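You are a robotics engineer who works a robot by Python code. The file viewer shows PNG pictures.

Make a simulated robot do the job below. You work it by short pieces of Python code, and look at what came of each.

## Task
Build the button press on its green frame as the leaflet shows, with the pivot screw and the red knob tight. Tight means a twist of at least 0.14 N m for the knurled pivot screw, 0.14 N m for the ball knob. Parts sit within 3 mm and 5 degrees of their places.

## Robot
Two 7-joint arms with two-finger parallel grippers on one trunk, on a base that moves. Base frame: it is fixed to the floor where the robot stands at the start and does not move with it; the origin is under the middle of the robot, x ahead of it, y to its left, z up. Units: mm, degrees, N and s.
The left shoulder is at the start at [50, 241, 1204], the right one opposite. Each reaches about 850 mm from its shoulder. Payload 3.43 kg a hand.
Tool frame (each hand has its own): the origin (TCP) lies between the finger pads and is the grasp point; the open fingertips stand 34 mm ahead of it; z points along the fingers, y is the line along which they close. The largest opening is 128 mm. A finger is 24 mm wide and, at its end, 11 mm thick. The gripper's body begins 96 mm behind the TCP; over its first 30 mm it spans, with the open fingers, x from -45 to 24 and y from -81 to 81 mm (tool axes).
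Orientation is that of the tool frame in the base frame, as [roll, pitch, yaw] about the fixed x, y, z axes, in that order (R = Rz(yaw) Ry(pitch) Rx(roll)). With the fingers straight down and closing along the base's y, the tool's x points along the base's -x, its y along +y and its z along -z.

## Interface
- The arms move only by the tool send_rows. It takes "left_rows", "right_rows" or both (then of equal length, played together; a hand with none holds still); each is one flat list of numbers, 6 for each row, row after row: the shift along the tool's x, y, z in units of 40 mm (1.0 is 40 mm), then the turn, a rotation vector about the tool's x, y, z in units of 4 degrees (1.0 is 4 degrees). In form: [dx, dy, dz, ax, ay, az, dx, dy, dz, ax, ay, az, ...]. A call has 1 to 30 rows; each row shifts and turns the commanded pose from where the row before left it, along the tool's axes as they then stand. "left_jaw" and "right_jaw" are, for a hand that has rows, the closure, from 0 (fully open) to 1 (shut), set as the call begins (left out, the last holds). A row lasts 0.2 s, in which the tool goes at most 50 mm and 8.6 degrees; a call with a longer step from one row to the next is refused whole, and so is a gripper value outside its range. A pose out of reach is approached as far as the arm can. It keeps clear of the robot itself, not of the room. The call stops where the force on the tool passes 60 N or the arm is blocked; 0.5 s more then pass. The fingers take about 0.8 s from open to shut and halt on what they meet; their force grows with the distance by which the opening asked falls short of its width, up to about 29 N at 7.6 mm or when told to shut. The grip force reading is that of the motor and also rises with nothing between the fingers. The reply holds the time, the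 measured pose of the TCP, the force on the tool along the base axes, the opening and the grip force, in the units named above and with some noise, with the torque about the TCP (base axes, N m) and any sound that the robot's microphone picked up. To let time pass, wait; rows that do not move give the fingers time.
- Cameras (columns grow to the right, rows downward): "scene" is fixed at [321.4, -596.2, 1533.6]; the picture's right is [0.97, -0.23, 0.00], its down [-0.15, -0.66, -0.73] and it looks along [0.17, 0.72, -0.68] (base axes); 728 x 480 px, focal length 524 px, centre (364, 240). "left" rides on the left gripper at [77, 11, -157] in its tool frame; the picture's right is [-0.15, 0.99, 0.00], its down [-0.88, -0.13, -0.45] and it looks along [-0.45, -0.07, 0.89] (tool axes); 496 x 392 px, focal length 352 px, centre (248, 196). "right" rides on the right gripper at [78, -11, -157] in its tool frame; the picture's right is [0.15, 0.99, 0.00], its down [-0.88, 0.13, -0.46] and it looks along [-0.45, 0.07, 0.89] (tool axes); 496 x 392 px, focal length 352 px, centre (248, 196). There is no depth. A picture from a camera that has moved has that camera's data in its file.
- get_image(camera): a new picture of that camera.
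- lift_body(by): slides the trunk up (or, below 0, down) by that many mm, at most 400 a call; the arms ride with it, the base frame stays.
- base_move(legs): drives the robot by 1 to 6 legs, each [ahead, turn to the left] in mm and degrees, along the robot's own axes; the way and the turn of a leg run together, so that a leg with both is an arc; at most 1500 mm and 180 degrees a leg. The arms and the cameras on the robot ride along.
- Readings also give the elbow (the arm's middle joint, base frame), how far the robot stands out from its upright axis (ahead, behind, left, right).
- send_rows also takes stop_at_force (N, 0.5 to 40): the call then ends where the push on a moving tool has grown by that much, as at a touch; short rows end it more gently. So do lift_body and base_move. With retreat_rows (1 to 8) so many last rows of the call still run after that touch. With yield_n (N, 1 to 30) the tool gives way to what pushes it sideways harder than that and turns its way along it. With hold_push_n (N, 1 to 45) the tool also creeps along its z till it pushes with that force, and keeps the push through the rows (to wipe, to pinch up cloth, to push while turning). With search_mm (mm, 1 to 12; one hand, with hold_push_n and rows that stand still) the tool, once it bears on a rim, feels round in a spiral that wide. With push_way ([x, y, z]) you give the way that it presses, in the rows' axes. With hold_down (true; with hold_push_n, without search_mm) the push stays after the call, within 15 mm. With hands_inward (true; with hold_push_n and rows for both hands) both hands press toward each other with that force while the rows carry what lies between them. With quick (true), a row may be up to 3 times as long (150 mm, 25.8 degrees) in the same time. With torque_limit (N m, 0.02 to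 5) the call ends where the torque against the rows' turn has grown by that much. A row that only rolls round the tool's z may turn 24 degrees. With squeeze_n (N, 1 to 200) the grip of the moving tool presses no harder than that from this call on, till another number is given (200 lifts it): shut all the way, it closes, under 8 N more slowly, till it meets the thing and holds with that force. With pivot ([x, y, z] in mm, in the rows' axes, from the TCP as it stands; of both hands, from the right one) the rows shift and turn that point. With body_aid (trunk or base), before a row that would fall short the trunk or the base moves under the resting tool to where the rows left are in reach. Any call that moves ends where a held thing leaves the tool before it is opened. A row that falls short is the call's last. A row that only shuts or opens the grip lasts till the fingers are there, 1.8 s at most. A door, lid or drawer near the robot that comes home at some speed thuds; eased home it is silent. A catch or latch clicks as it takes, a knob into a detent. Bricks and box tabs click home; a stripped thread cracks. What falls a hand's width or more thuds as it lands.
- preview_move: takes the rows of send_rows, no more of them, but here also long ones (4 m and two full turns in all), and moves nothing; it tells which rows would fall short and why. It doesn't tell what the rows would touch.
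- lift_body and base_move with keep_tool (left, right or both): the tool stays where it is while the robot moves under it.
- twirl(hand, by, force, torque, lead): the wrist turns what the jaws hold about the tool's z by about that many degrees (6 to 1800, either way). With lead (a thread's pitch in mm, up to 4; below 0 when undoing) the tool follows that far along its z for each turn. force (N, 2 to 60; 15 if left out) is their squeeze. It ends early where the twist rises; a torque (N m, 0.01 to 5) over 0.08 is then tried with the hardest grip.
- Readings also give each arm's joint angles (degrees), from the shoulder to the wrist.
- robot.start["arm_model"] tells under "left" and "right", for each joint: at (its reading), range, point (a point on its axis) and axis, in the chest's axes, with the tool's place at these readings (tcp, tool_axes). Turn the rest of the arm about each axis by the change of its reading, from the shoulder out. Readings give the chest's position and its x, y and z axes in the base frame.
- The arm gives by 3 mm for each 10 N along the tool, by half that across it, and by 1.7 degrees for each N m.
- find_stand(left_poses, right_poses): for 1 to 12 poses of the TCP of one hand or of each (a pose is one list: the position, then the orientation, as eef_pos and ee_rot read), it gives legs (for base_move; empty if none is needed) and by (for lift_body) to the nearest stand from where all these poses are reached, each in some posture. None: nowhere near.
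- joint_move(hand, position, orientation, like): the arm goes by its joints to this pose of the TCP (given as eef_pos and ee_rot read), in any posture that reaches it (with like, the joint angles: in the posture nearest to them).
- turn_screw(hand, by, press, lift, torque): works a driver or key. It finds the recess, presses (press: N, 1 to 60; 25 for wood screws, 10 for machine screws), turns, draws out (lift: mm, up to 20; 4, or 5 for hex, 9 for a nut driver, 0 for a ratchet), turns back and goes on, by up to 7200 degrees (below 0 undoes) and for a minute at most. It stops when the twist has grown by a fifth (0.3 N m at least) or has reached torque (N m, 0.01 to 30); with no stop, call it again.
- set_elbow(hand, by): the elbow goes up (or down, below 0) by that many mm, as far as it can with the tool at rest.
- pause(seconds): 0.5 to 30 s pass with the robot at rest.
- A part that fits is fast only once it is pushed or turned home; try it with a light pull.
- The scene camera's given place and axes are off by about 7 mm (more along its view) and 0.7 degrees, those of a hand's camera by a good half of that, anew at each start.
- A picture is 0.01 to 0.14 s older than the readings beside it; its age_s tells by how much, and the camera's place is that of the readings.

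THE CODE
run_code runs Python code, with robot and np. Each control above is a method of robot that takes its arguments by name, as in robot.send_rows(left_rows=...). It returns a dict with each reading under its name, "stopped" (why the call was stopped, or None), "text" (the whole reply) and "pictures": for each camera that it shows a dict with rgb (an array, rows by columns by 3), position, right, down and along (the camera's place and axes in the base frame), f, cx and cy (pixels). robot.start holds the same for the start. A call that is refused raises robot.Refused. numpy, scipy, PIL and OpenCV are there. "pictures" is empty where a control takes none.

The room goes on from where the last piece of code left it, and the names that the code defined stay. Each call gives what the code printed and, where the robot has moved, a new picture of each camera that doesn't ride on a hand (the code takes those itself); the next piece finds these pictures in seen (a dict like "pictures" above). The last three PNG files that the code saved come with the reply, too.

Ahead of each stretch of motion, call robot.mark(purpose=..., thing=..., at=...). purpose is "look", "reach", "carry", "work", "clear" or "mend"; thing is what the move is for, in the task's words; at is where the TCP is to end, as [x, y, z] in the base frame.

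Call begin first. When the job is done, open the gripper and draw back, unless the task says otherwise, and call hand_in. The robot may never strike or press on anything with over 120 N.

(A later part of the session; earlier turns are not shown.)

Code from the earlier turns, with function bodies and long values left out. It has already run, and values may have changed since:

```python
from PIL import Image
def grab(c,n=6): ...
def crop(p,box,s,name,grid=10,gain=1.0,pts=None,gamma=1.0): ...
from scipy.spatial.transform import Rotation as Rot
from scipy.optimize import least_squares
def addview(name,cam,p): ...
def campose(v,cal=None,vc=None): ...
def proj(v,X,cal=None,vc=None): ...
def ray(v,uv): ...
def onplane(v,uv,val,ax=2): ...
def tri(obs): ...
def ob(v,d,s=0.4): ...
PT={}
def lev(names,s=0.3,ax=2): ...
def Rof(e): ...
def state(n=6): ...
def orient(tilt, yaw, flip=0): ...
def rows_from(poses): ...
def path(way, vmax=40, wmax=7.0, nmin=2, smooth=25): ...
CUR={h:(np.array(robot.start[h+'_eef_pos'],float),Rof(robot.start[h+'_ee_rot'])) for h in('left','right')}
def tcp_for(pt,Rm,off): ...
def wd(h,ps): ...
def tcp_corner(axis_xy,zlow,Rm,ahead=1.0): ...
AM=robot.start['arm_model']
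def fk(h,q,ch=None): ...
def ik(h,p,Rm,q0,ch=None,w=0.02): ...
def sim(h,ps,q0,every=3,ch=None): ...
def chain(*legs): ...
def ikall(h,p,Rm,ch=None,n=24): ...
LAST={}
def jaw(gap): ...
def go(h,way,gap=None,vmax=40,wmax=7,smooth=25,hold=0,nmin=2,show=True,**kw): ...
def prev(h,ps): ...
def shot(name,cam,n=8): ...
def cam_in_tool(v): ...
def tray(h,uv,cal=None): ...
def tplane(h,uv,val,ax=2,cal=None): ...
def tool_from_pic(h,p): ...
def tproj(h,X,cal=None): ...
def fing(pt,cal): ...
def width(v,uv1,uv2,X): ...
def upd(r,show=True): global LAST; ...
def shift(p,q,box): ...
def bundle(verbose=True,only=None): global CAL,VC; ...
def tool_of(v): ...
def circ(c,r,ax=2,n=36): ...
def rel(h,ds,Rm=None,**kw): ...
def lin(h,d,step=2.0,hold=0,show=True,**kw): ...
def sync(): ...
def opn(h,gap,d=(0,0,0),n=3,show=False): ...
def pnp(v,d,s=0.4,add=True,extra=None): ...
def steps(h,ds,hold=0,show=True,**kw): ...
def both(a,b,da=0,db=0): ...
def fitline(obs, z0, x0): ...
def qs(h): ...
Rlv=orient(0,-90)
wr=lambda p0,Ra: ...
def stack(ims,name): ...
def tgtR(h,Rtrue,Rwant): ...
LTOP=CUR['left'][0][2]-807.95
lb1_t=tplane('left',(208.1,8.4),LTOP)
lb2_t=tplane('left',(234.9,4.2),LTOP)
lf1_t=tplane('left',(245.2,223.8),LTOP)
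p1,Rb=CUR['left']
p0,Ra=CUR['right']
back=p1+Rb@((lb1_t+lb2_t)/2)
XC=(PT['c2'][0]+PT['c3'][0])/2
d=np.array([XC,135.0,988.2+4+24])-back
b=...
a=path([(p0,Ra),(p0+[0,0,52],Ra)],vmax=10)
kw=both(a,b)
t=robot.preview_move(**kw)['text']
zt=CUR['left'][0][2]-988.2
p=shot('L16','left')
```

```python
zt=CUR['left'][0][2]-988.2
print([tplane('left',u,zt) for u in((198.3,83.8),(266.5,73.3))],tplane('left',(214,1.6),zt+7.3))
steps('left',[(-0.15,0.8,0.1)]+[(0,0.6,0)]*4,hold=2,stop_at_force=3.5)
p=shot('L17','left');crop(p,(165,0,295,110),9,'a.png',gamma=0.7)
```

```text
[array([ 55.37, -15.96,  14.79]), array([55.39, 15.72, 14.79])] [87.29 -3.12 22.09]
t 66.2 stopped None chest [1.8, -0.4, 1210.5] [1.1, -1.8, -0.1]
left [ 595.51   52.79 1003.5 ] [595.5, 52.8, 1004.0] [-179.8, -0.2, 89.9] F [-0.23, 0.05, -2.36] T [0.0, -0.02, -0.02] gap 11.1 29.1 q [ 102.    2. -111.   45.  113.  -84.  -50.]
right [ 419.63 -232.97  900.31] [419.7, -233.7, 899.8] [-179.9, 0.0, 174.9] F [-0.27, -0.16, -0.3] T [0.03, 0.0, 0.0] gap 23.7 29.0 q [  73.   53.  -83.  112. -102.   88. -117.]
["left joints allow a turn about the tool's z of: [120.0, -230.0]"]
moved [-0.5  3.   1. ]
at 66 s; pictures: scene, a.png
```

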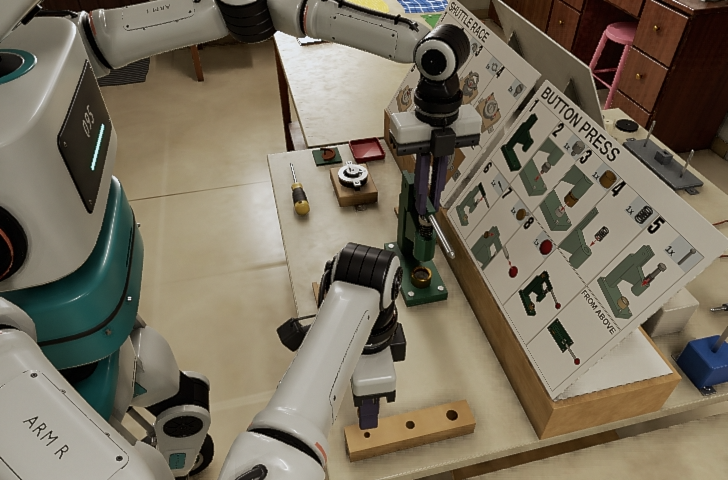

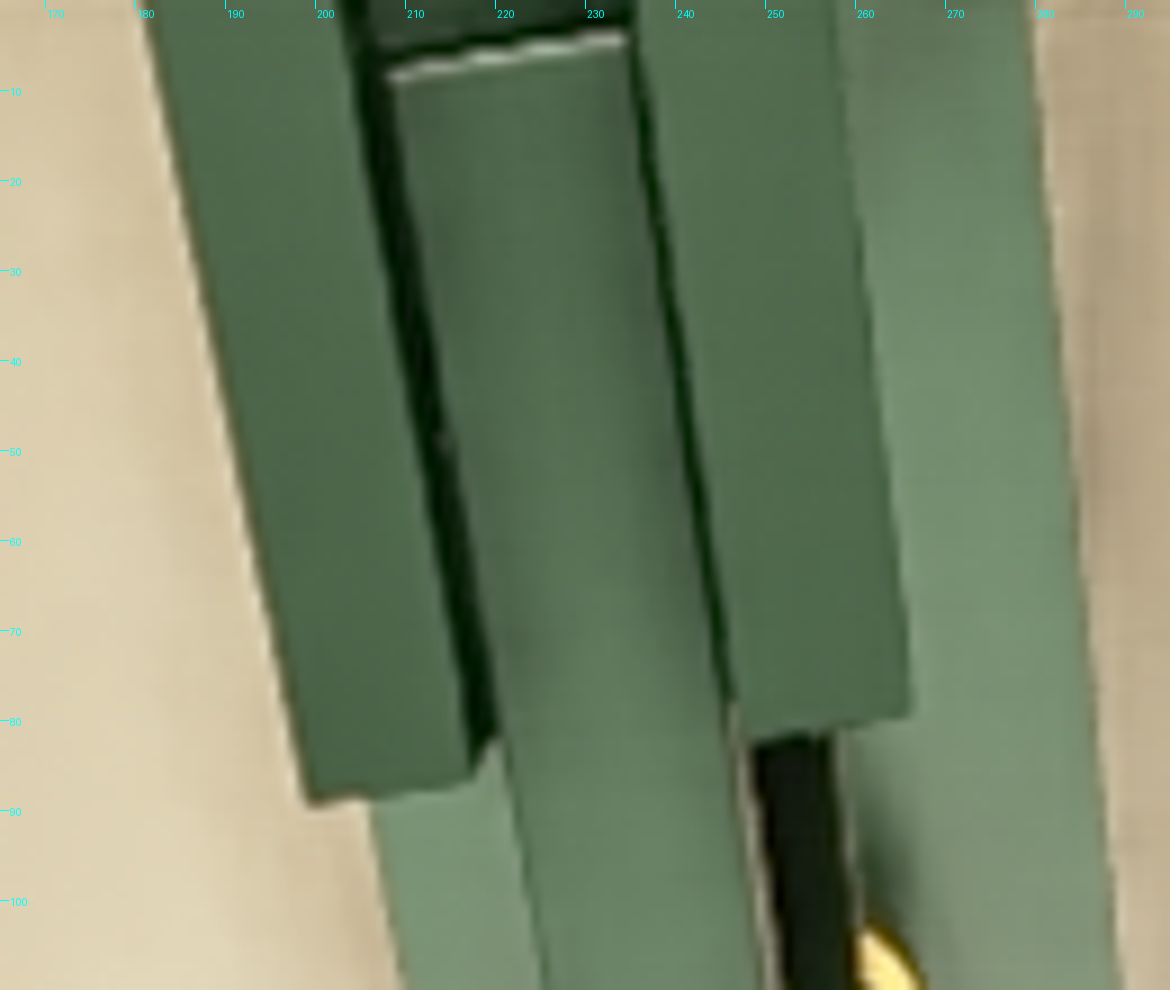

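```python
CH=np.array(LAST['chest position'],float)
q0=qs('right')
for roll in (180,150):
  Rh=orient(90,0,roll)
  for X in (490,540):
    P_=np.array([X,122.8,972.8])
    for guess in ([45,-10,-80,80,-30,-90,-100],[60,-15,-100,80,-10,-95,-100]):
        q1,e=ik('right',P_,Rh,np.array(guess,float));print(roll,X,np.round(q1),round(e,2),np.round(fk('right',q1)[2][3]))
Rh=orient(90,0,180)
q1,e=ik('right',np.array([492,122.8,972.8]),Rh,np.array([45,-10,-80,80,-30,-90,-100.]))
for s in np.linspace(0,1,11):
    p,Rm,pts=fk('right',q0+(q1-q0)*s)
    print(np.round(p),'tip',np.round(p+Rm[:,2]*68),'cam',np.round(p+Rm@[78,-11,-157]),'wrist',np.round(pts[5]),'elb',np.round(pts[3]),np.round(Rm[:,2],2))
```

```text
180 490 [ 43.  -8. -92.  84. -47. -93. -90.] 0.0 [ 258. -178.  987.]
180 490 [  57.  -11. -106.   84.  -29. -102.  -79.] 0.0 [ 301. -166. 1042.]
180 540 [ 46.  -9. -89.  77. -44. -86. -88.] 0.0 [ 270. -175.  999.]
180 540 [  59.  -10. -104.   77.  -28.  -94.  -77.] 0.0 [ 308. -167. 1051.]
150 490 [  48.   -9.  -98.   84.  -41.  -97. -116.] 0.0 [ 276. -175. 1006.]
150 490 [  63.  -13. -112.   84.  -21. -105. -102.] 0.0 [ 315. -156. 1069.]
150 540 [  51.   -9.  -95.   77.  -38.  -89. -114.] 0.0 [ 286. -174. 1017.]
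150 540 [  65.  -12. -110.   77.  -20.  -97. -101.] 0.0 [ 319. -159. 1076.]
[ 421. -233.  902.] tip [ 421. -234.  834.] cam [ 342. -237. 1059.] wrist [ 421. -232. 1138.] elb [ 247. -477. 1154.] [ 0. -0. -1.]
[ 425. -124.  887.] tip [ 425. -102.  823.] cam [ 346. -176. 1035.] wrist [ 424. -200. 1111.] elb [ 266. -454. 1136.] [ 0.    0.32 -0.95]
[424. -21. 897.] tip [425.  20. 843.] cam [ 345. -114. 1023.] wrist [ 423. -165. 1084.] elb [ 281. -429. 1116.] [ 0.01  0.61 -0.79]
[426.  65. 926.] tip [429. 121. 887.] cam [ 342.  -55. 1023.] wrist [ 416. -130. 1059.] elb [ 292. -401. 1095.] [ 0.04  0.82 -0.57]
[435. 129. 963.] tip [443. 194. 942.] cam [ 340.   -2. 1031.] wrist [ 405.  -93. 1036.] elb [ 299. -372. 1075.] [ 0.13  0.94 -0.31]
[ 453.  171. 1000.] tip [471. 236. 995.] cam [ 342.   41. 1043.] wrist [ 389.  -56. 1016.] elb [ 302. -341. 1055.] [ 0.27  0.96 -0.07]
[ 476.  190. 1025.] tip [ 507.  250. 1033.] cam [ 346.   75. 1054.] wrist [369. -19. 998.] elb [ 301. -309. 1037.] [0.45 0.88 0.11]
[ 499.  190. 1034.] tip [ 544.  239. 1049.] cam [ 351.   99. 1061.] wrist [345.  18. 985.] elb [ 295. -276. 1021.] [0.65 0.73 0.21]
[ 514.  175. 1026.] tip [ 571.  210. 1040.] cam [ 353.  116. 1062.] wrist [318.  54. 976.] elb [ 286. -243. 1006.] [0.83 0.51 0.21]
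[ 513.  151. 1003.] tip [ 578.  169. 1012.] cam [ 349.  127. 1058.] wrist [288.  89. 972.] elb [ 274. -210.  995.] [0.96 0.26 0.13]
[492. 123. 973.] tip [560. 123. 973.] cam [ 335.  134. 1051.] wrist [256. 123. 973.] elb [ 258. -177.  987.] [ 1.  0. -0.]
at 66 s; pictures: none, as the robot has not moved
```

```python
from scipy.interpolate import BSpline
def opt_path(h,q0,q1,via,pen,K=4,N=21,w=0.25):
    rg=np.array(AM[h]['range']);k=3;nc=K+2
    kn=np.concatenate([[0]*k,np.linspace(0,1,nc-k+1),[1]*k]);ss=np.linspace(0,1,N)
    B=BSpline(kn,np.eye(nc),k)(ss)
    gre=np.array([kn[i+1:i+k+1].mean() for i in range(nc)])
    C0=q0+np.outer(gre,q1-q0)
    via=np.array(via,float)
    def dist(p):
        best=1e9
        for a,b in zip(via[:-1],via[1:]):
            t=np.clip((p-a)@(b-a)/((b-a)@(b-a)),0,1);best=min(best,np.linalg.norm(p-a-t*(b-a)))
        return best
    def f(x):
        C=np.vstack([q0,x.reshape(K,7),q1]);Q=B@C
        r=[np.diff(Q,axis=0).ravel()*.6,np.diff(Q,2,axis=0).ravel()*2,np.maximum(0,Q-(rg[:,1]-10)).ravel()*3,np.maximum(0,rg[:,0]+10-Q).ravel()*3]
        for q in Q[1:-1]:
            p,Rm,pts=fk(h,q);r.append([dist(p)*w]+list(pen(p,Rm,pts)))
        return np.concatenate(r)
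    s=least_squares(f,C0[1:-1].ravel(),max_nfev=25)
    C=np.vstack([q0,s.x.reshape(K,7),q1]);return BSpline(kn,C,k)
def to_poses(h,sp,start,end,vmax=42,wmax=7.8):
    ss=np.linspace(0,1,200);F=[fk(h,sp(s))[:2] for s in ss]
    def ortho(M):u,_,vt=np.linalg.svd(M);return u@vt
    F=[(p,ortho(M)) for p,M in F]
    e0=start[0]-F[0][0];e1=end[0]-F[-1][0];r0=Rot.from_matrix(start[1]@F[0][1].T).as_rotvec();r1=Rot.from_matrix(end[1]@F[-1][1].T).as_rotvec()
    W=[(p+e0*(1-s)+e1*s,Rot.from_rotvec(r0*(1-s)+r1*s).as_matrix()@M) for (p,M),s in zip(F,ss)]
    return path(W,vmax,wmax,smooth=1)
Pl=np.array([490,122.8,972.8]);Rh=orient(90,0,180)
q1,e=ik('right',Pl,Rh,np.array([50,-10,-98,84,-40,-96,-85.]))
pen=lambda p,Rm,pts:[max(0,(p+Rm[:,2]*68)[0]-558),max(0,258-pts[5][0])*.5,max(0,895-p[2]),max(0,245-pts[3][0])*.3*(pts[3][1]>-330)]
sp=opt_path('right',q0,q1,[CUR['right'][0],[410,-60,930],[420,90,970],Pl],pen)
for s in np.linspace(0,1,11):
    p,Rm,pts=fk('right',sp(s));print(np.round(p),'tip',np.round(p+Rm[:,2]*68),'wrist',np.round(pts[5]),'elb',np.round(pts[3]),np.round(sp(s)))
ps=to_poses('right',sp,CUR['right'],(Pl,Rh));print(len(ps))
sim('right',ps,q0,2)
prev('right',ps+[(Pl+[50,0,0],Rh)])
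```

```text
[ 421. -233.  902.] tip [ 421. -234.  834.] wrist [ 421. -232. 1138.] elb [ 247. -477. 1154.] [  73.   53.  -83.  112. -102.   88. -117.]
[ 418. -122.  916.] tip [419. -98. 853.] wrist [ 413. -209. 1136.] elb [ 257. -466. 1148.] [  72.   50.  -83.  113.  -93.   69. -113.]
[411. -33. 935.] tip [412.  12. 884.] wrist [ 408. -188. 1114.] elb [ 267. -452. 1134.] [  70.   46.  -84.  112.  -87.   50. -110.]
[413.  34. 954.] tip [416.  91. 918.] wrist [ 400. -166. 1079.] elb [ 274. -437. 1116.] [  67.   43.  -87.  111.  -81.   31. -107.]
[425.  78. 967.] tip [437. 142. 947.] wrist [ 386. -143. 1038.] elb [ 278. -419. 1093.] [  63.   38.  -90.  109.  -75.   12. -104.]
[446. 103. 973.] tip [469. 167. 966.] wrist [ 366. -117.  999.] elb [ 281. -397. 1069.] [  58.   34.  -93.  106.  -70.   -8. -101.]
[468. 115. 972.] tip [505. 172. 974.] wrist [341. -84. 968.] elb [ 282. -369. 1045.] [ 55.  28. -95. 104. -65. -28. -98.]
[484. 120. 971.] tip [533. 167. 977.] wrist [313. -41. 949.] elb [ 283. -331. 1023.] [ 51.  20. -97. 101. -59. -47. -95.]
[491. 125. 972.] tip [550. 157. 979.] wrist [286.  11. 947.] elb [ 283. -284. 1008.] [ 49.  11. -99.  97. -53. -65. -92.]
[492. 127. 973.] tip [558. 144. 977.] wrist [265.  67. 956.] elb [ 282. -230. 1002.] [ 48.   1. -99.  92. -47. -82. -89.]
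[490. 123. 973.] tip [558. 123. 973.] wrist [254. 123. 973.] elb [ 278. -175. 1009.] [ 49.  -9. -98.  84. -40. -98. -86.]
28
0 [ 420. -233.  900.] [  73.   53.  -83.  112. -102.   88. -117.] elb [ 246. -477. 1154.] 0.0
2 [ 420. -186.  905.] [  71.   52.  -81.  112.  -99.   81. -116.] elb [ 249. -473. 1146.] 0.0
4 [ 416. -112.  917.] [  67.   49.  -77.  113.  -95.   70. -114.] elb [ 254. -463. 1129.] 0.0
6 [411. -45. 931.] [  62.   46.  -73.  113.  -92.   59. -111.] elb [ 257. -451. 1106.] 0.0
8 [410.  10. 946.] [  56.   42.  -71.  111.  -90.   48. -108.] elb [ 255. -436. 1080.] 0.0
10 [415.  53. 958.] [  49.   39.  -69.  110.  -89.   36. -104.] elb [ 249. -421. 1051.] 0.0
12 [427.  83. 968.] [ 43.  35. -67. 108. -91.  25. -98.] elb [ 239. -404. 1023.] 0.0
14 [443. 101. 972.] [  35.   30.  -64.  106. -101.   15.  -86.] elb [ 220. -381.  990.] 0.0
16 [460. 112. 973.] [  21.   20.  -52.  104. -118.   14.  -76.] elb [ 168. -333.  937.] 0.0
18 [476. 117. 971.] [   8.    7.  -41.  102. -129.   13.  -72.] elb [ 108. -265.  906.] 0.0
20 [487. 122. 971.] [  -3.   -8.  -34.  100. -137.    9.  -73.] elb [  54. -188.  904.] 0.0
22 [492. 125. 972.] [ -11.  -22.  -30.   96. -142.    2.  -76.] elb [  14. -116.  929.] 0.0
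24 [492. 127. 973.] [  -9.  -23.  -39.   92. -102.  -22. -109.] elb [  23. -109.  931.] 0.0
26 [490. 124. 973.] [  -2.  -23.  -49.   85.  -96.  -46. -106.] elb [  56. -107.  931.] 0.0
27 [490. 123. 973.] [  -0.  -23.  -50.   84.  -95.  -50. -105.] elb [  64. -106.  931.] 0.0
every row is in reach
at 66 s; pictures: scene
```

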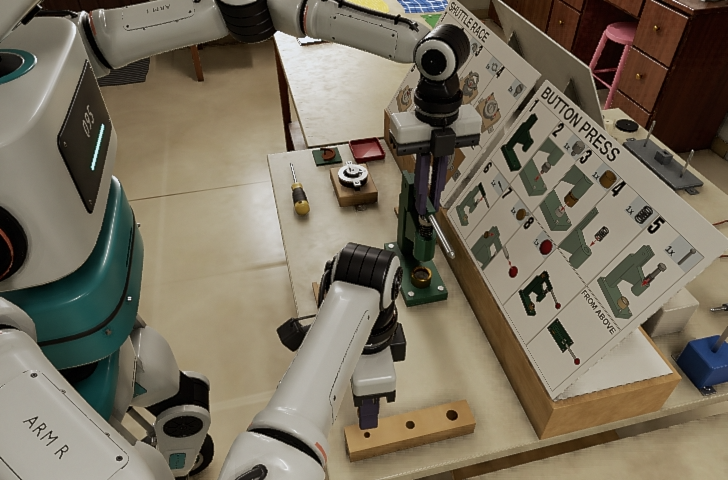

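```python
robot.mark(purpose='carry',thing='pivot screw',at=[540.,122.8,972.8])
r=upd(robot.send_rows(right_rows=rows_from(ps)))
print(r['right_elbow'],CUR['right'][0]-Pl,np.degrees(Rot.from_matrix(CUR['right'][1]@Rh.T).as_rotvec()))
p=shot('R25','right');crop(p,(0,0,496,330),3,'a.png',grid=20,gamma=0.7,pts=[proj('R25',v) for v in PT.values()])
crop(p,(210,85,290,195),12,'b.png',gamma=0.5)
crop(shot('S5','scene'),(340,150,440,230),14,'c.png',gamma=0.7)
```

```text
t 72.7 stopped None chest [1.8, -0.4, 1210.6] [1.1, -1.8, -0.1]
left [ 595.51   52.76 1003.49] [595.5, 52.8, 1004.0] [-179.8, -0.2, 89.9] F [-0.5, -0.5, -3.4] T [0.0, -0.02, 0.01] gap 11.1 28.8 q [ 102.    2. -111.   45.  113.  -84.  -50.]
right [489.92 121.54 972.54] [489.5, 121.5, 972.5] [-169.8, -89.6, -10.4] F [0.3, 0.1, -0.8] T [0.02, 0.02, -0.03] gap 23.7 29.1 q [ 28.  -9. -78.  84. -62. -82. -99.]
["right joints allow a turn about the tool's z of: [30.0, -110.0]"]
[199.4, -173.2, 944.5] [-0.08 -1.26 -0.26] [-0.04  0.23 -0.24]
at 73 s; pictures: scene, a.png, b.png, c.png
```

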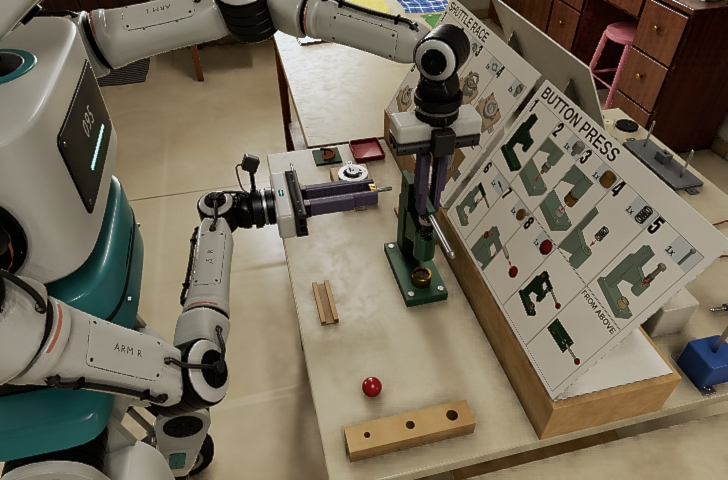

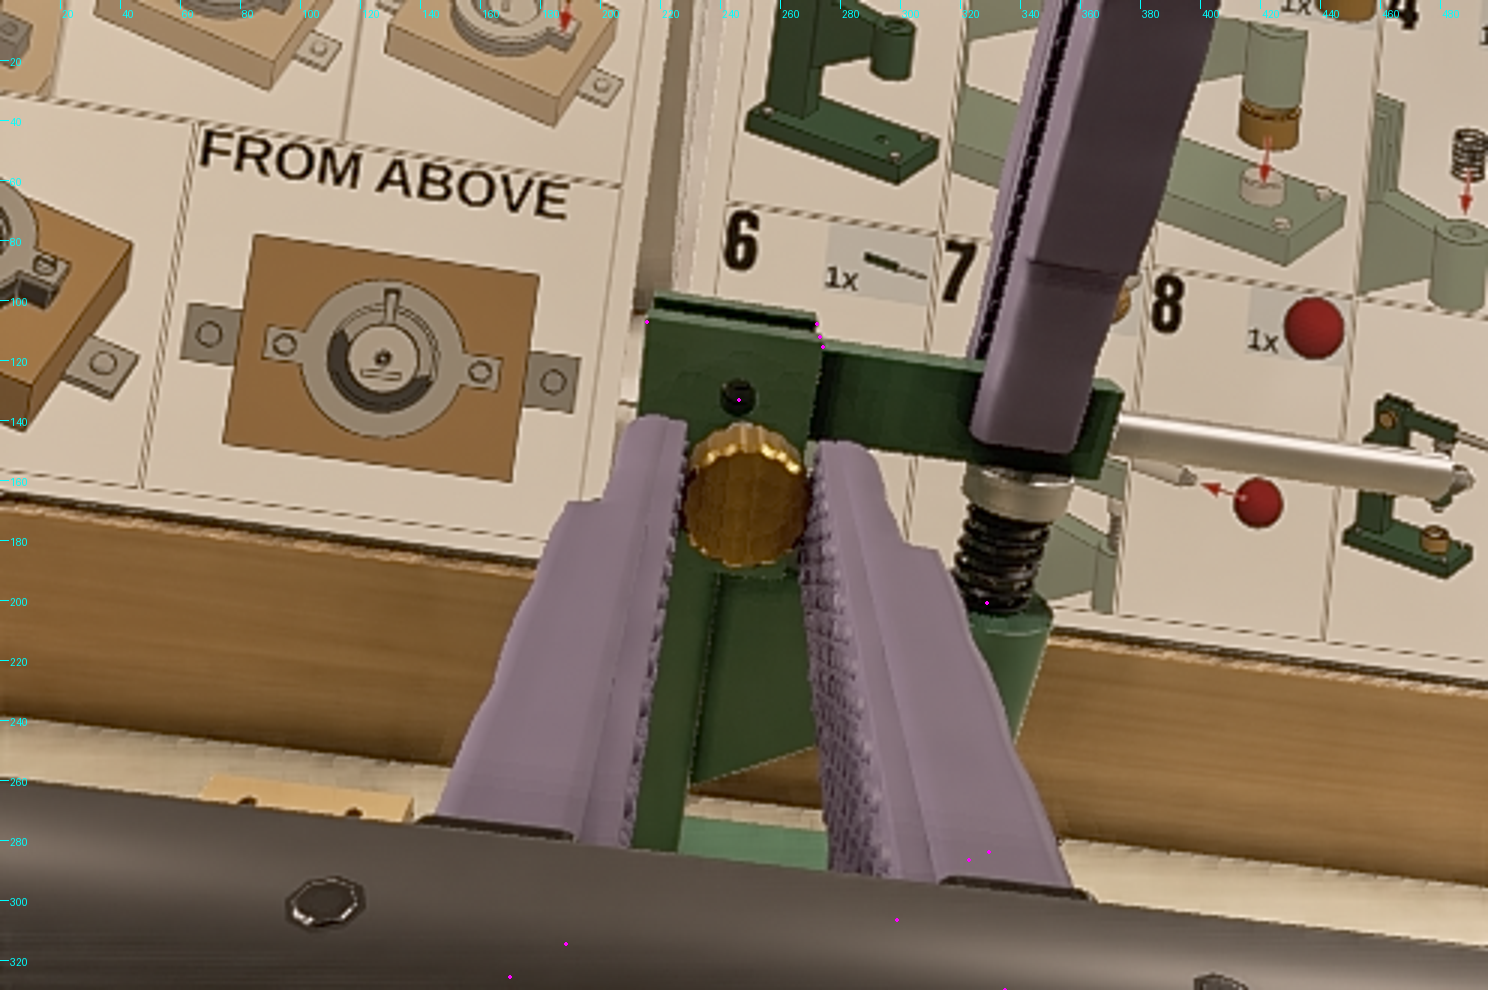

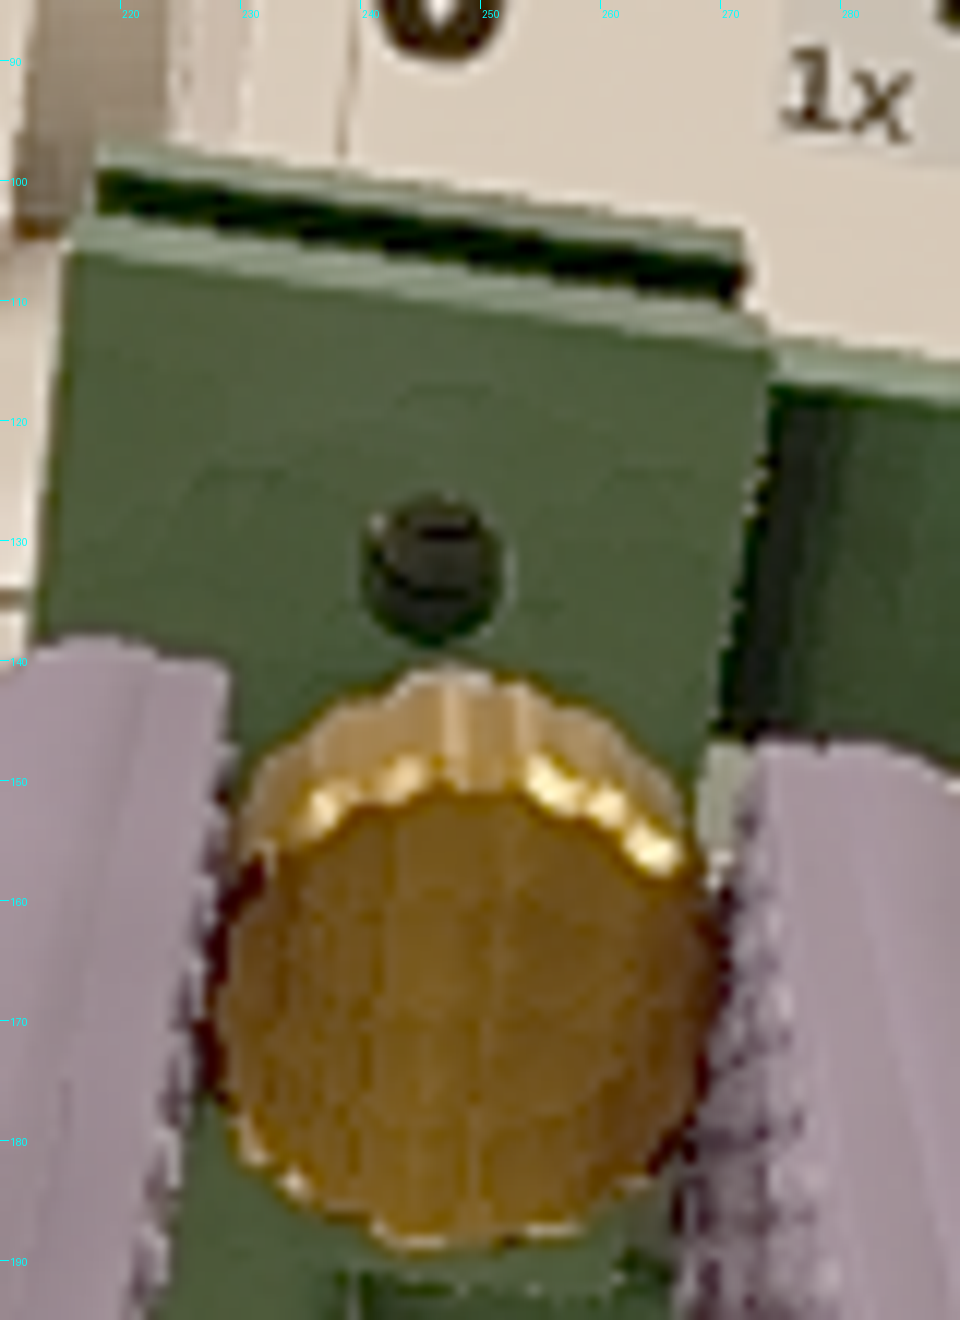

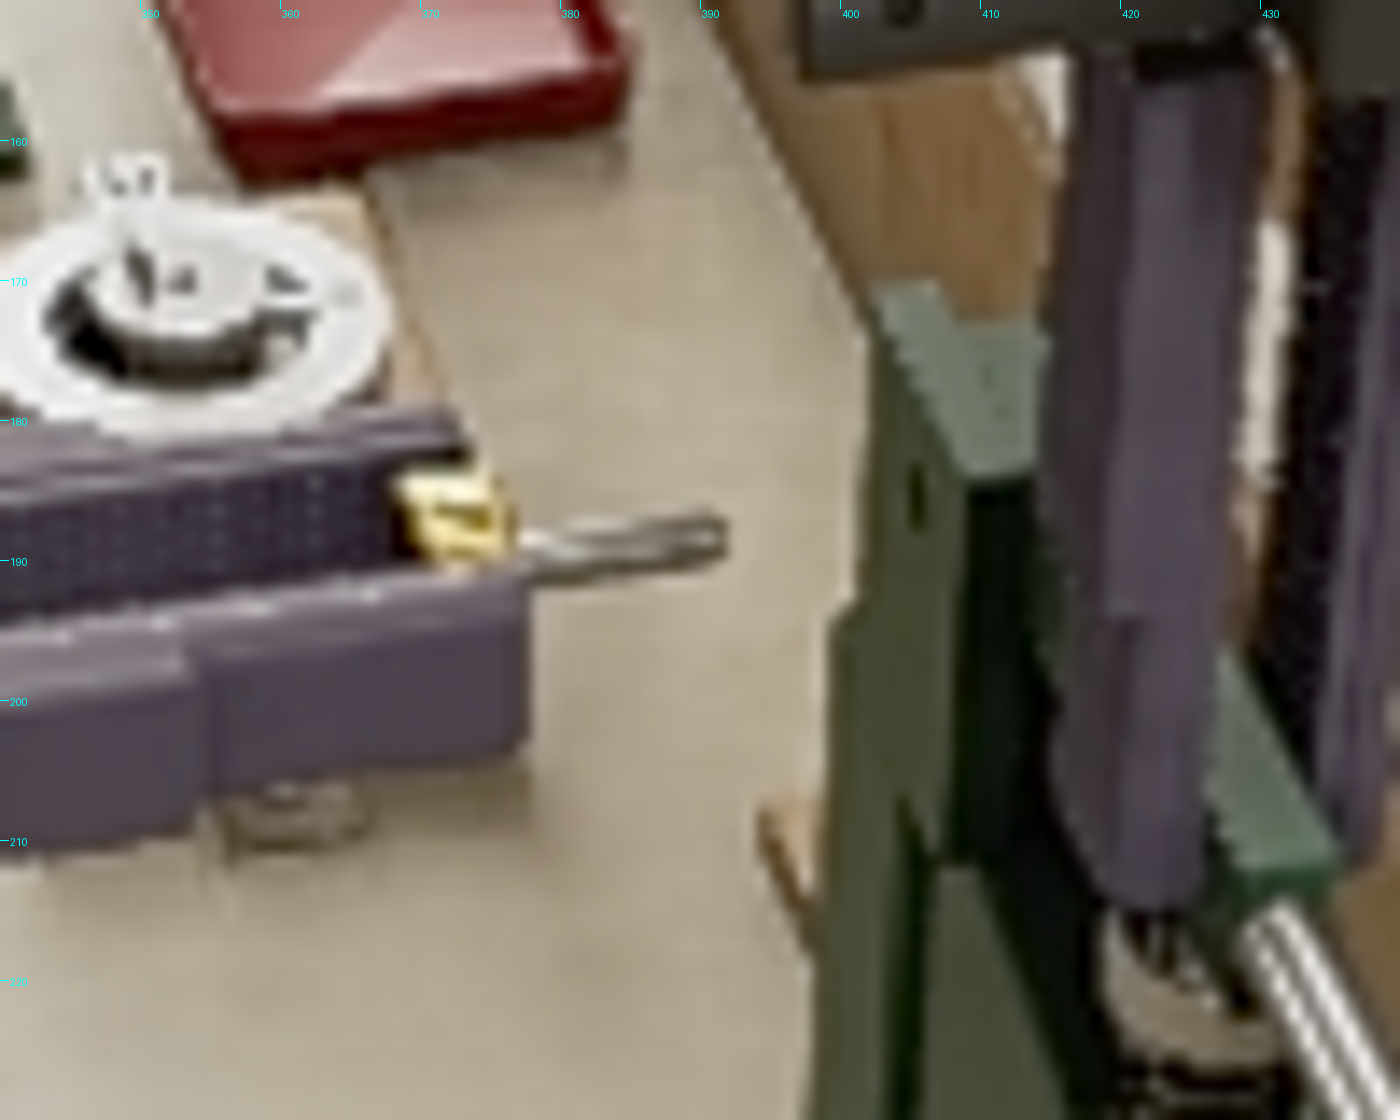

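```python
p=shot('R25','right',20)
tr,Rr_=pnp('R25',dict(c1b=(215.2,105.7),c1=(274.3,114.3),piv=(246,132.2),c3=(272,106.8),boss=(329.3,200.5)),add=False)
print(tr,np.degrees(Rot.from_matrix(Rr_@Rh.T).as_rotvec()))
pv=PT['piv']
a=crop(p,(234,120,258,144),30,'a.png',gamma=0.45,gain=2.2,grid=2)
b=crop(p,(234,120,258,144),30,'a.png',gamma=0.45,gain=2.2,grid=2,pts=np.vstack([proj('R25',circ([x,pv[1],pv[2]],4.2,0,40)) for x in(579.4,589.3,601.5)]))
o=Image.new('RGB',(1440,720));o.paste(a,(0,0));o.paste(b,(720,0));o.save('a.png')
for uv in((391.9,188.2),(376,189.8)): print(onplane('S5',uv,tr[1],1))
print('tool axis',[tr+Rr_[:,2]*z for z in(24,36,64)])
print('lever top edge',[onplane('R25',u,589.4,0) for u in((276,116.8),(289,118.3))])
crop(p,(265,100,496,200),7,'b.png',gamma=0.6)
for X in (30,54):
  for ang in (60,100,140,-60,-100):
    P_=CUR['right'][0]+[X,0,0];R_=CUR['right'][1]
    pp=[CUR['right'],(P_,R_)]+[(P_,R_@Rot.from_euler('z',ang*k/6,degrees=True).as_matrix()) for k in range(1,7)]
    print(X,ang,robot.preview_move(right_rows=rows_from(pp))['text'][:130].replace('\n',' '))
```

```text
R25 [ 0.24  0.51  1.61 -0.   -0.   -0.01] {'c1b': [0.1, 0.2], 'c1': [-0.1, 0.0], 'piv': [0.0, 0.0], 'c3': [0.3, -0.0], 'boss': [-0.2, -0.2]}
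[491.53 121.17 971.43] [-0.04  0.23 -0.24]
[553.83 121.17 972.61]
[524.72 121.17 974.38]
tool axis [array([515.53, 121.07, 971.34]), array([527.53, 121.02, 971.29]), array([555.53, 120.9 , 971.17])]
lever top edge [array([589.4 , 102.5 , 984.21]), array([589.4 ,  92.98, 984.48])]
30 60 every row is in reach
30 100 every row is in reach
30 140 every row is in reach
30 -60 every row is in reach
30 -100 every row is in reach
54 60 every row is in reach
54 100 every row is in reach
54 140 every row is in reach
54 -60 every row is in reach
54 -100 every row is in reach
at 73 s; pictures: scene, a.png, b.png
```

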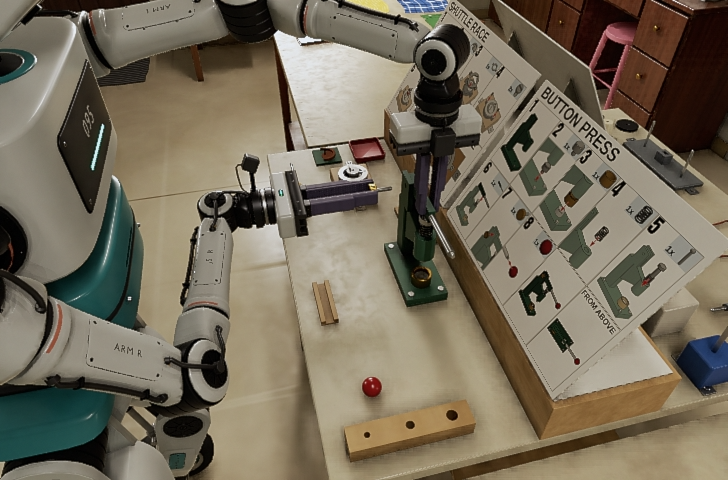

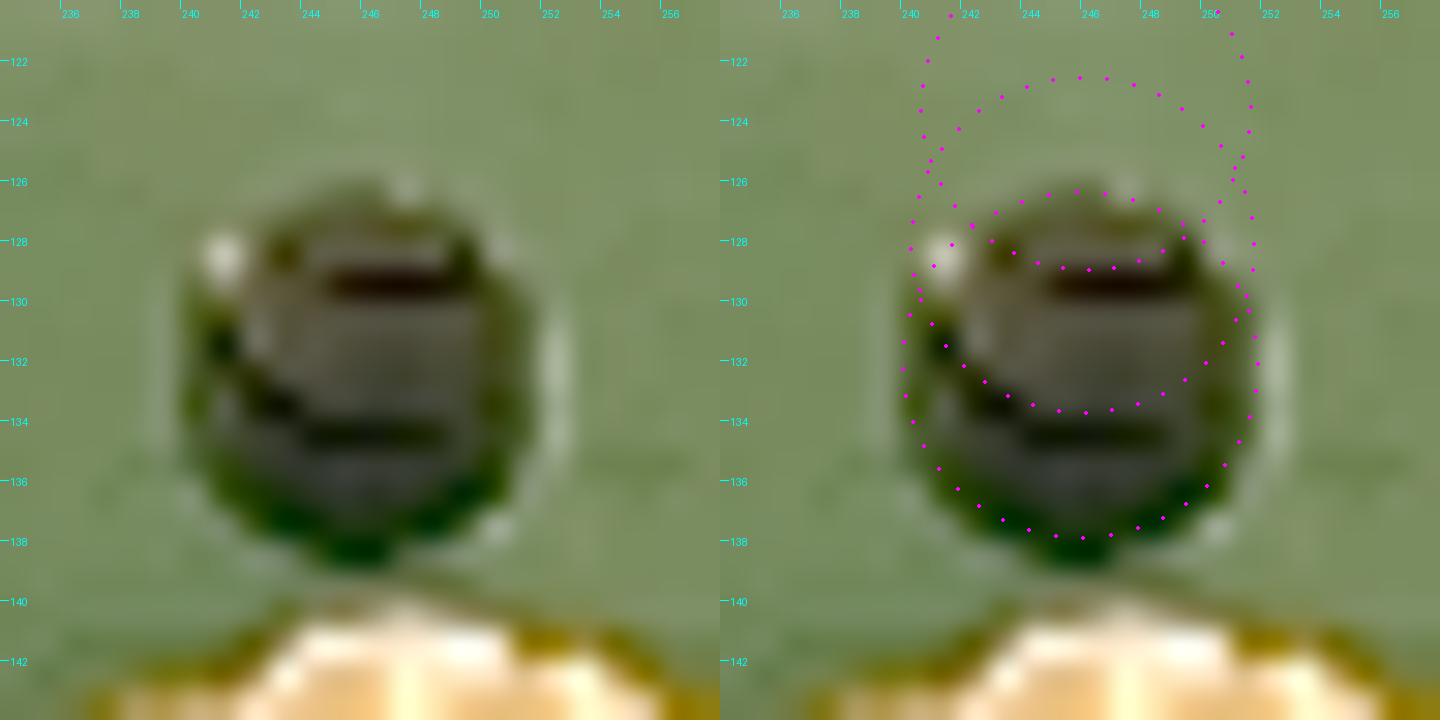

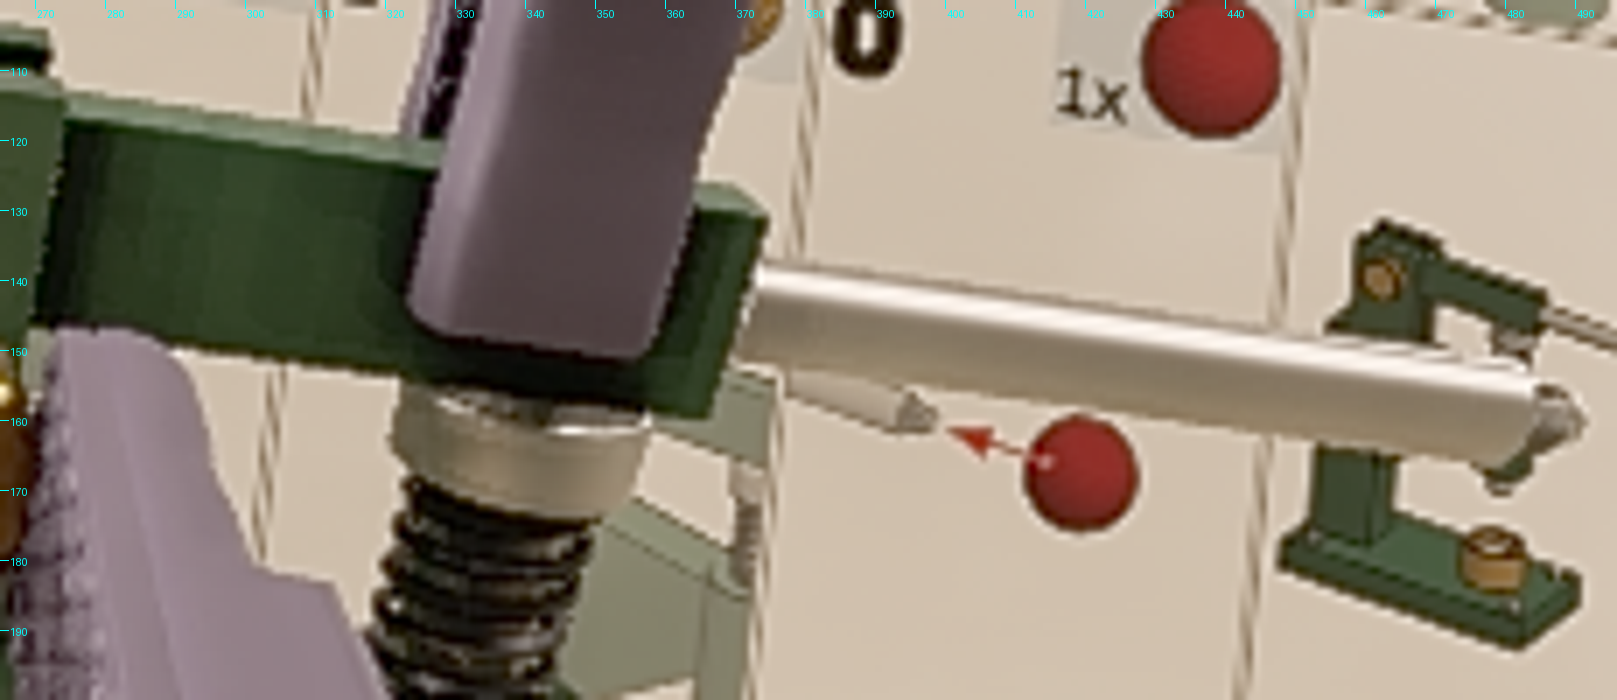

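```python
pts=np.vstack([tproj('right',circ([0,0,z],r_,2,40)) for z,r_ in((23.8,11.3),(36,12.2),(61,4))])
crop(p,(222,130,274,195),16,'a.png',gamma=0.6,pts=pts,grid=5)
s5=shot('S5','scene',20)
pts=proj('S5',np.array([[x,pv[1],pv[2]] for x in np.arange(500,581,2.)]))
crop(s5,(362,175,412,200),28,'b.png',gamma=0.7,pts=np.vstack([pts,proj('S5',circ(pv,4.2,0))]),grid=5)
```

```text
at 73 s; pictures: a.png, b.png
```

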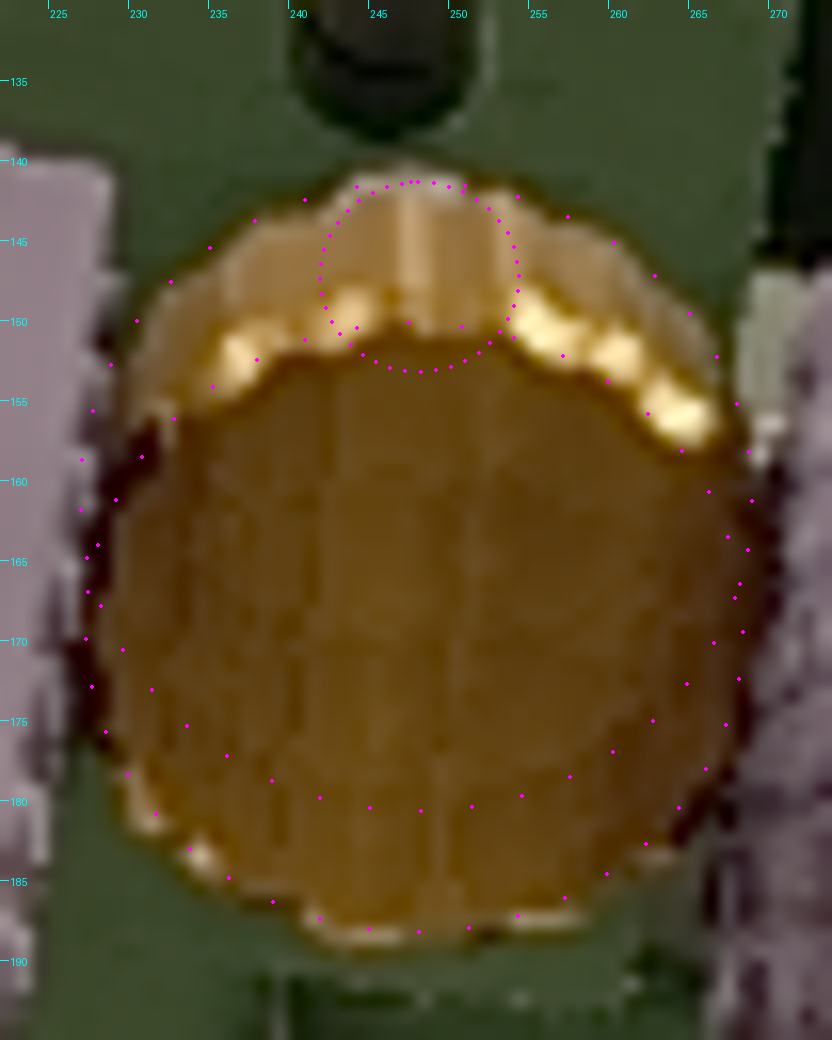

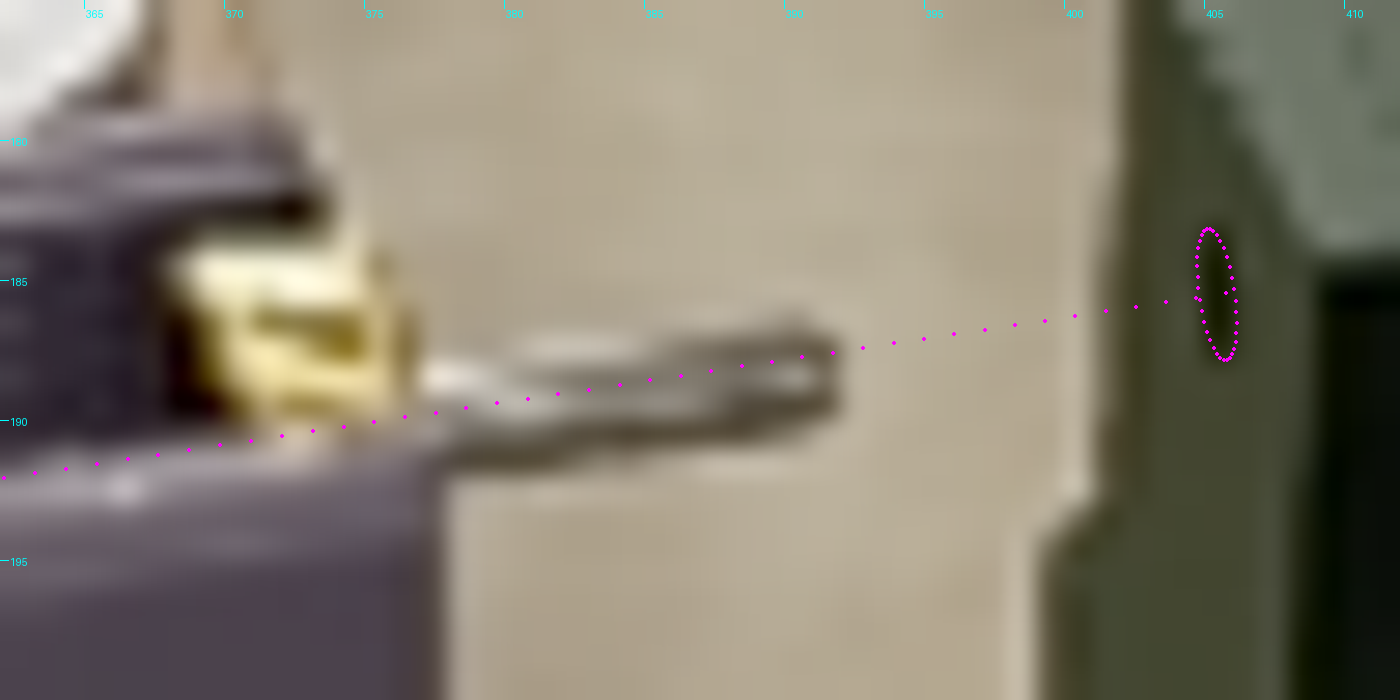

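```python
Rc=Rh@Rr_.T@CUR['right'][1]
rel('right',[(12,1.4,0.55),(21.5,1.45,0.55)],Rm=Rc,vmax=8,smooth=3)
p=shot('R26','right');crop(p,(200,85,380,225),8,'a.png',gamma=0.6,pts=[proj('R26',PT[n]) for n in('c1','c1b','c3','boss','piv')])
s5=shot('S6','scene',20)
pts=proj('S6',np.array([[x,pv[1],pv[2]] for x in np.arange(500,581,2.)]))
crop(s5,(365,175,415,200),28,'b.png',gamma=0.7,pts=np.vstack([pts,proj('S6',circ(pv,4.2,0))]),grid=5)
```

```text
t 74.1 stopped None chest [1.8, -0.4, 1210.6] [1.1, -1.8, -0.1]
left [ 595.46   52.86 1003.49] [595.4, 52.9, 1004.0] [-179.8, -0.2, 89.9] F [-0.7, 0.4, -2.9] T [0.0, 0.01, 0.03] gap 11.1 28.8 q [ 102.    2. -111.   45.  113.  -84.  -50.]
right [511.58 123.61 972.62] [511.1, 123.6, 972.1] [43.8, -89.9, 136.4] F [0.1, 0.6, -1.0] T [-0.03, -0.01, 0.03] gap 23.7 28.7 q [ 31. -10. -76.  81. -61. -79. -97.]
["right joints allow a turn about the tool's z of: [50.0, -110.0]"]
err [ 0.16  0.62 -0.47] [-0.1  -0.15  0.27]
at 74 s; pictures: scene, a.png, b.png
```

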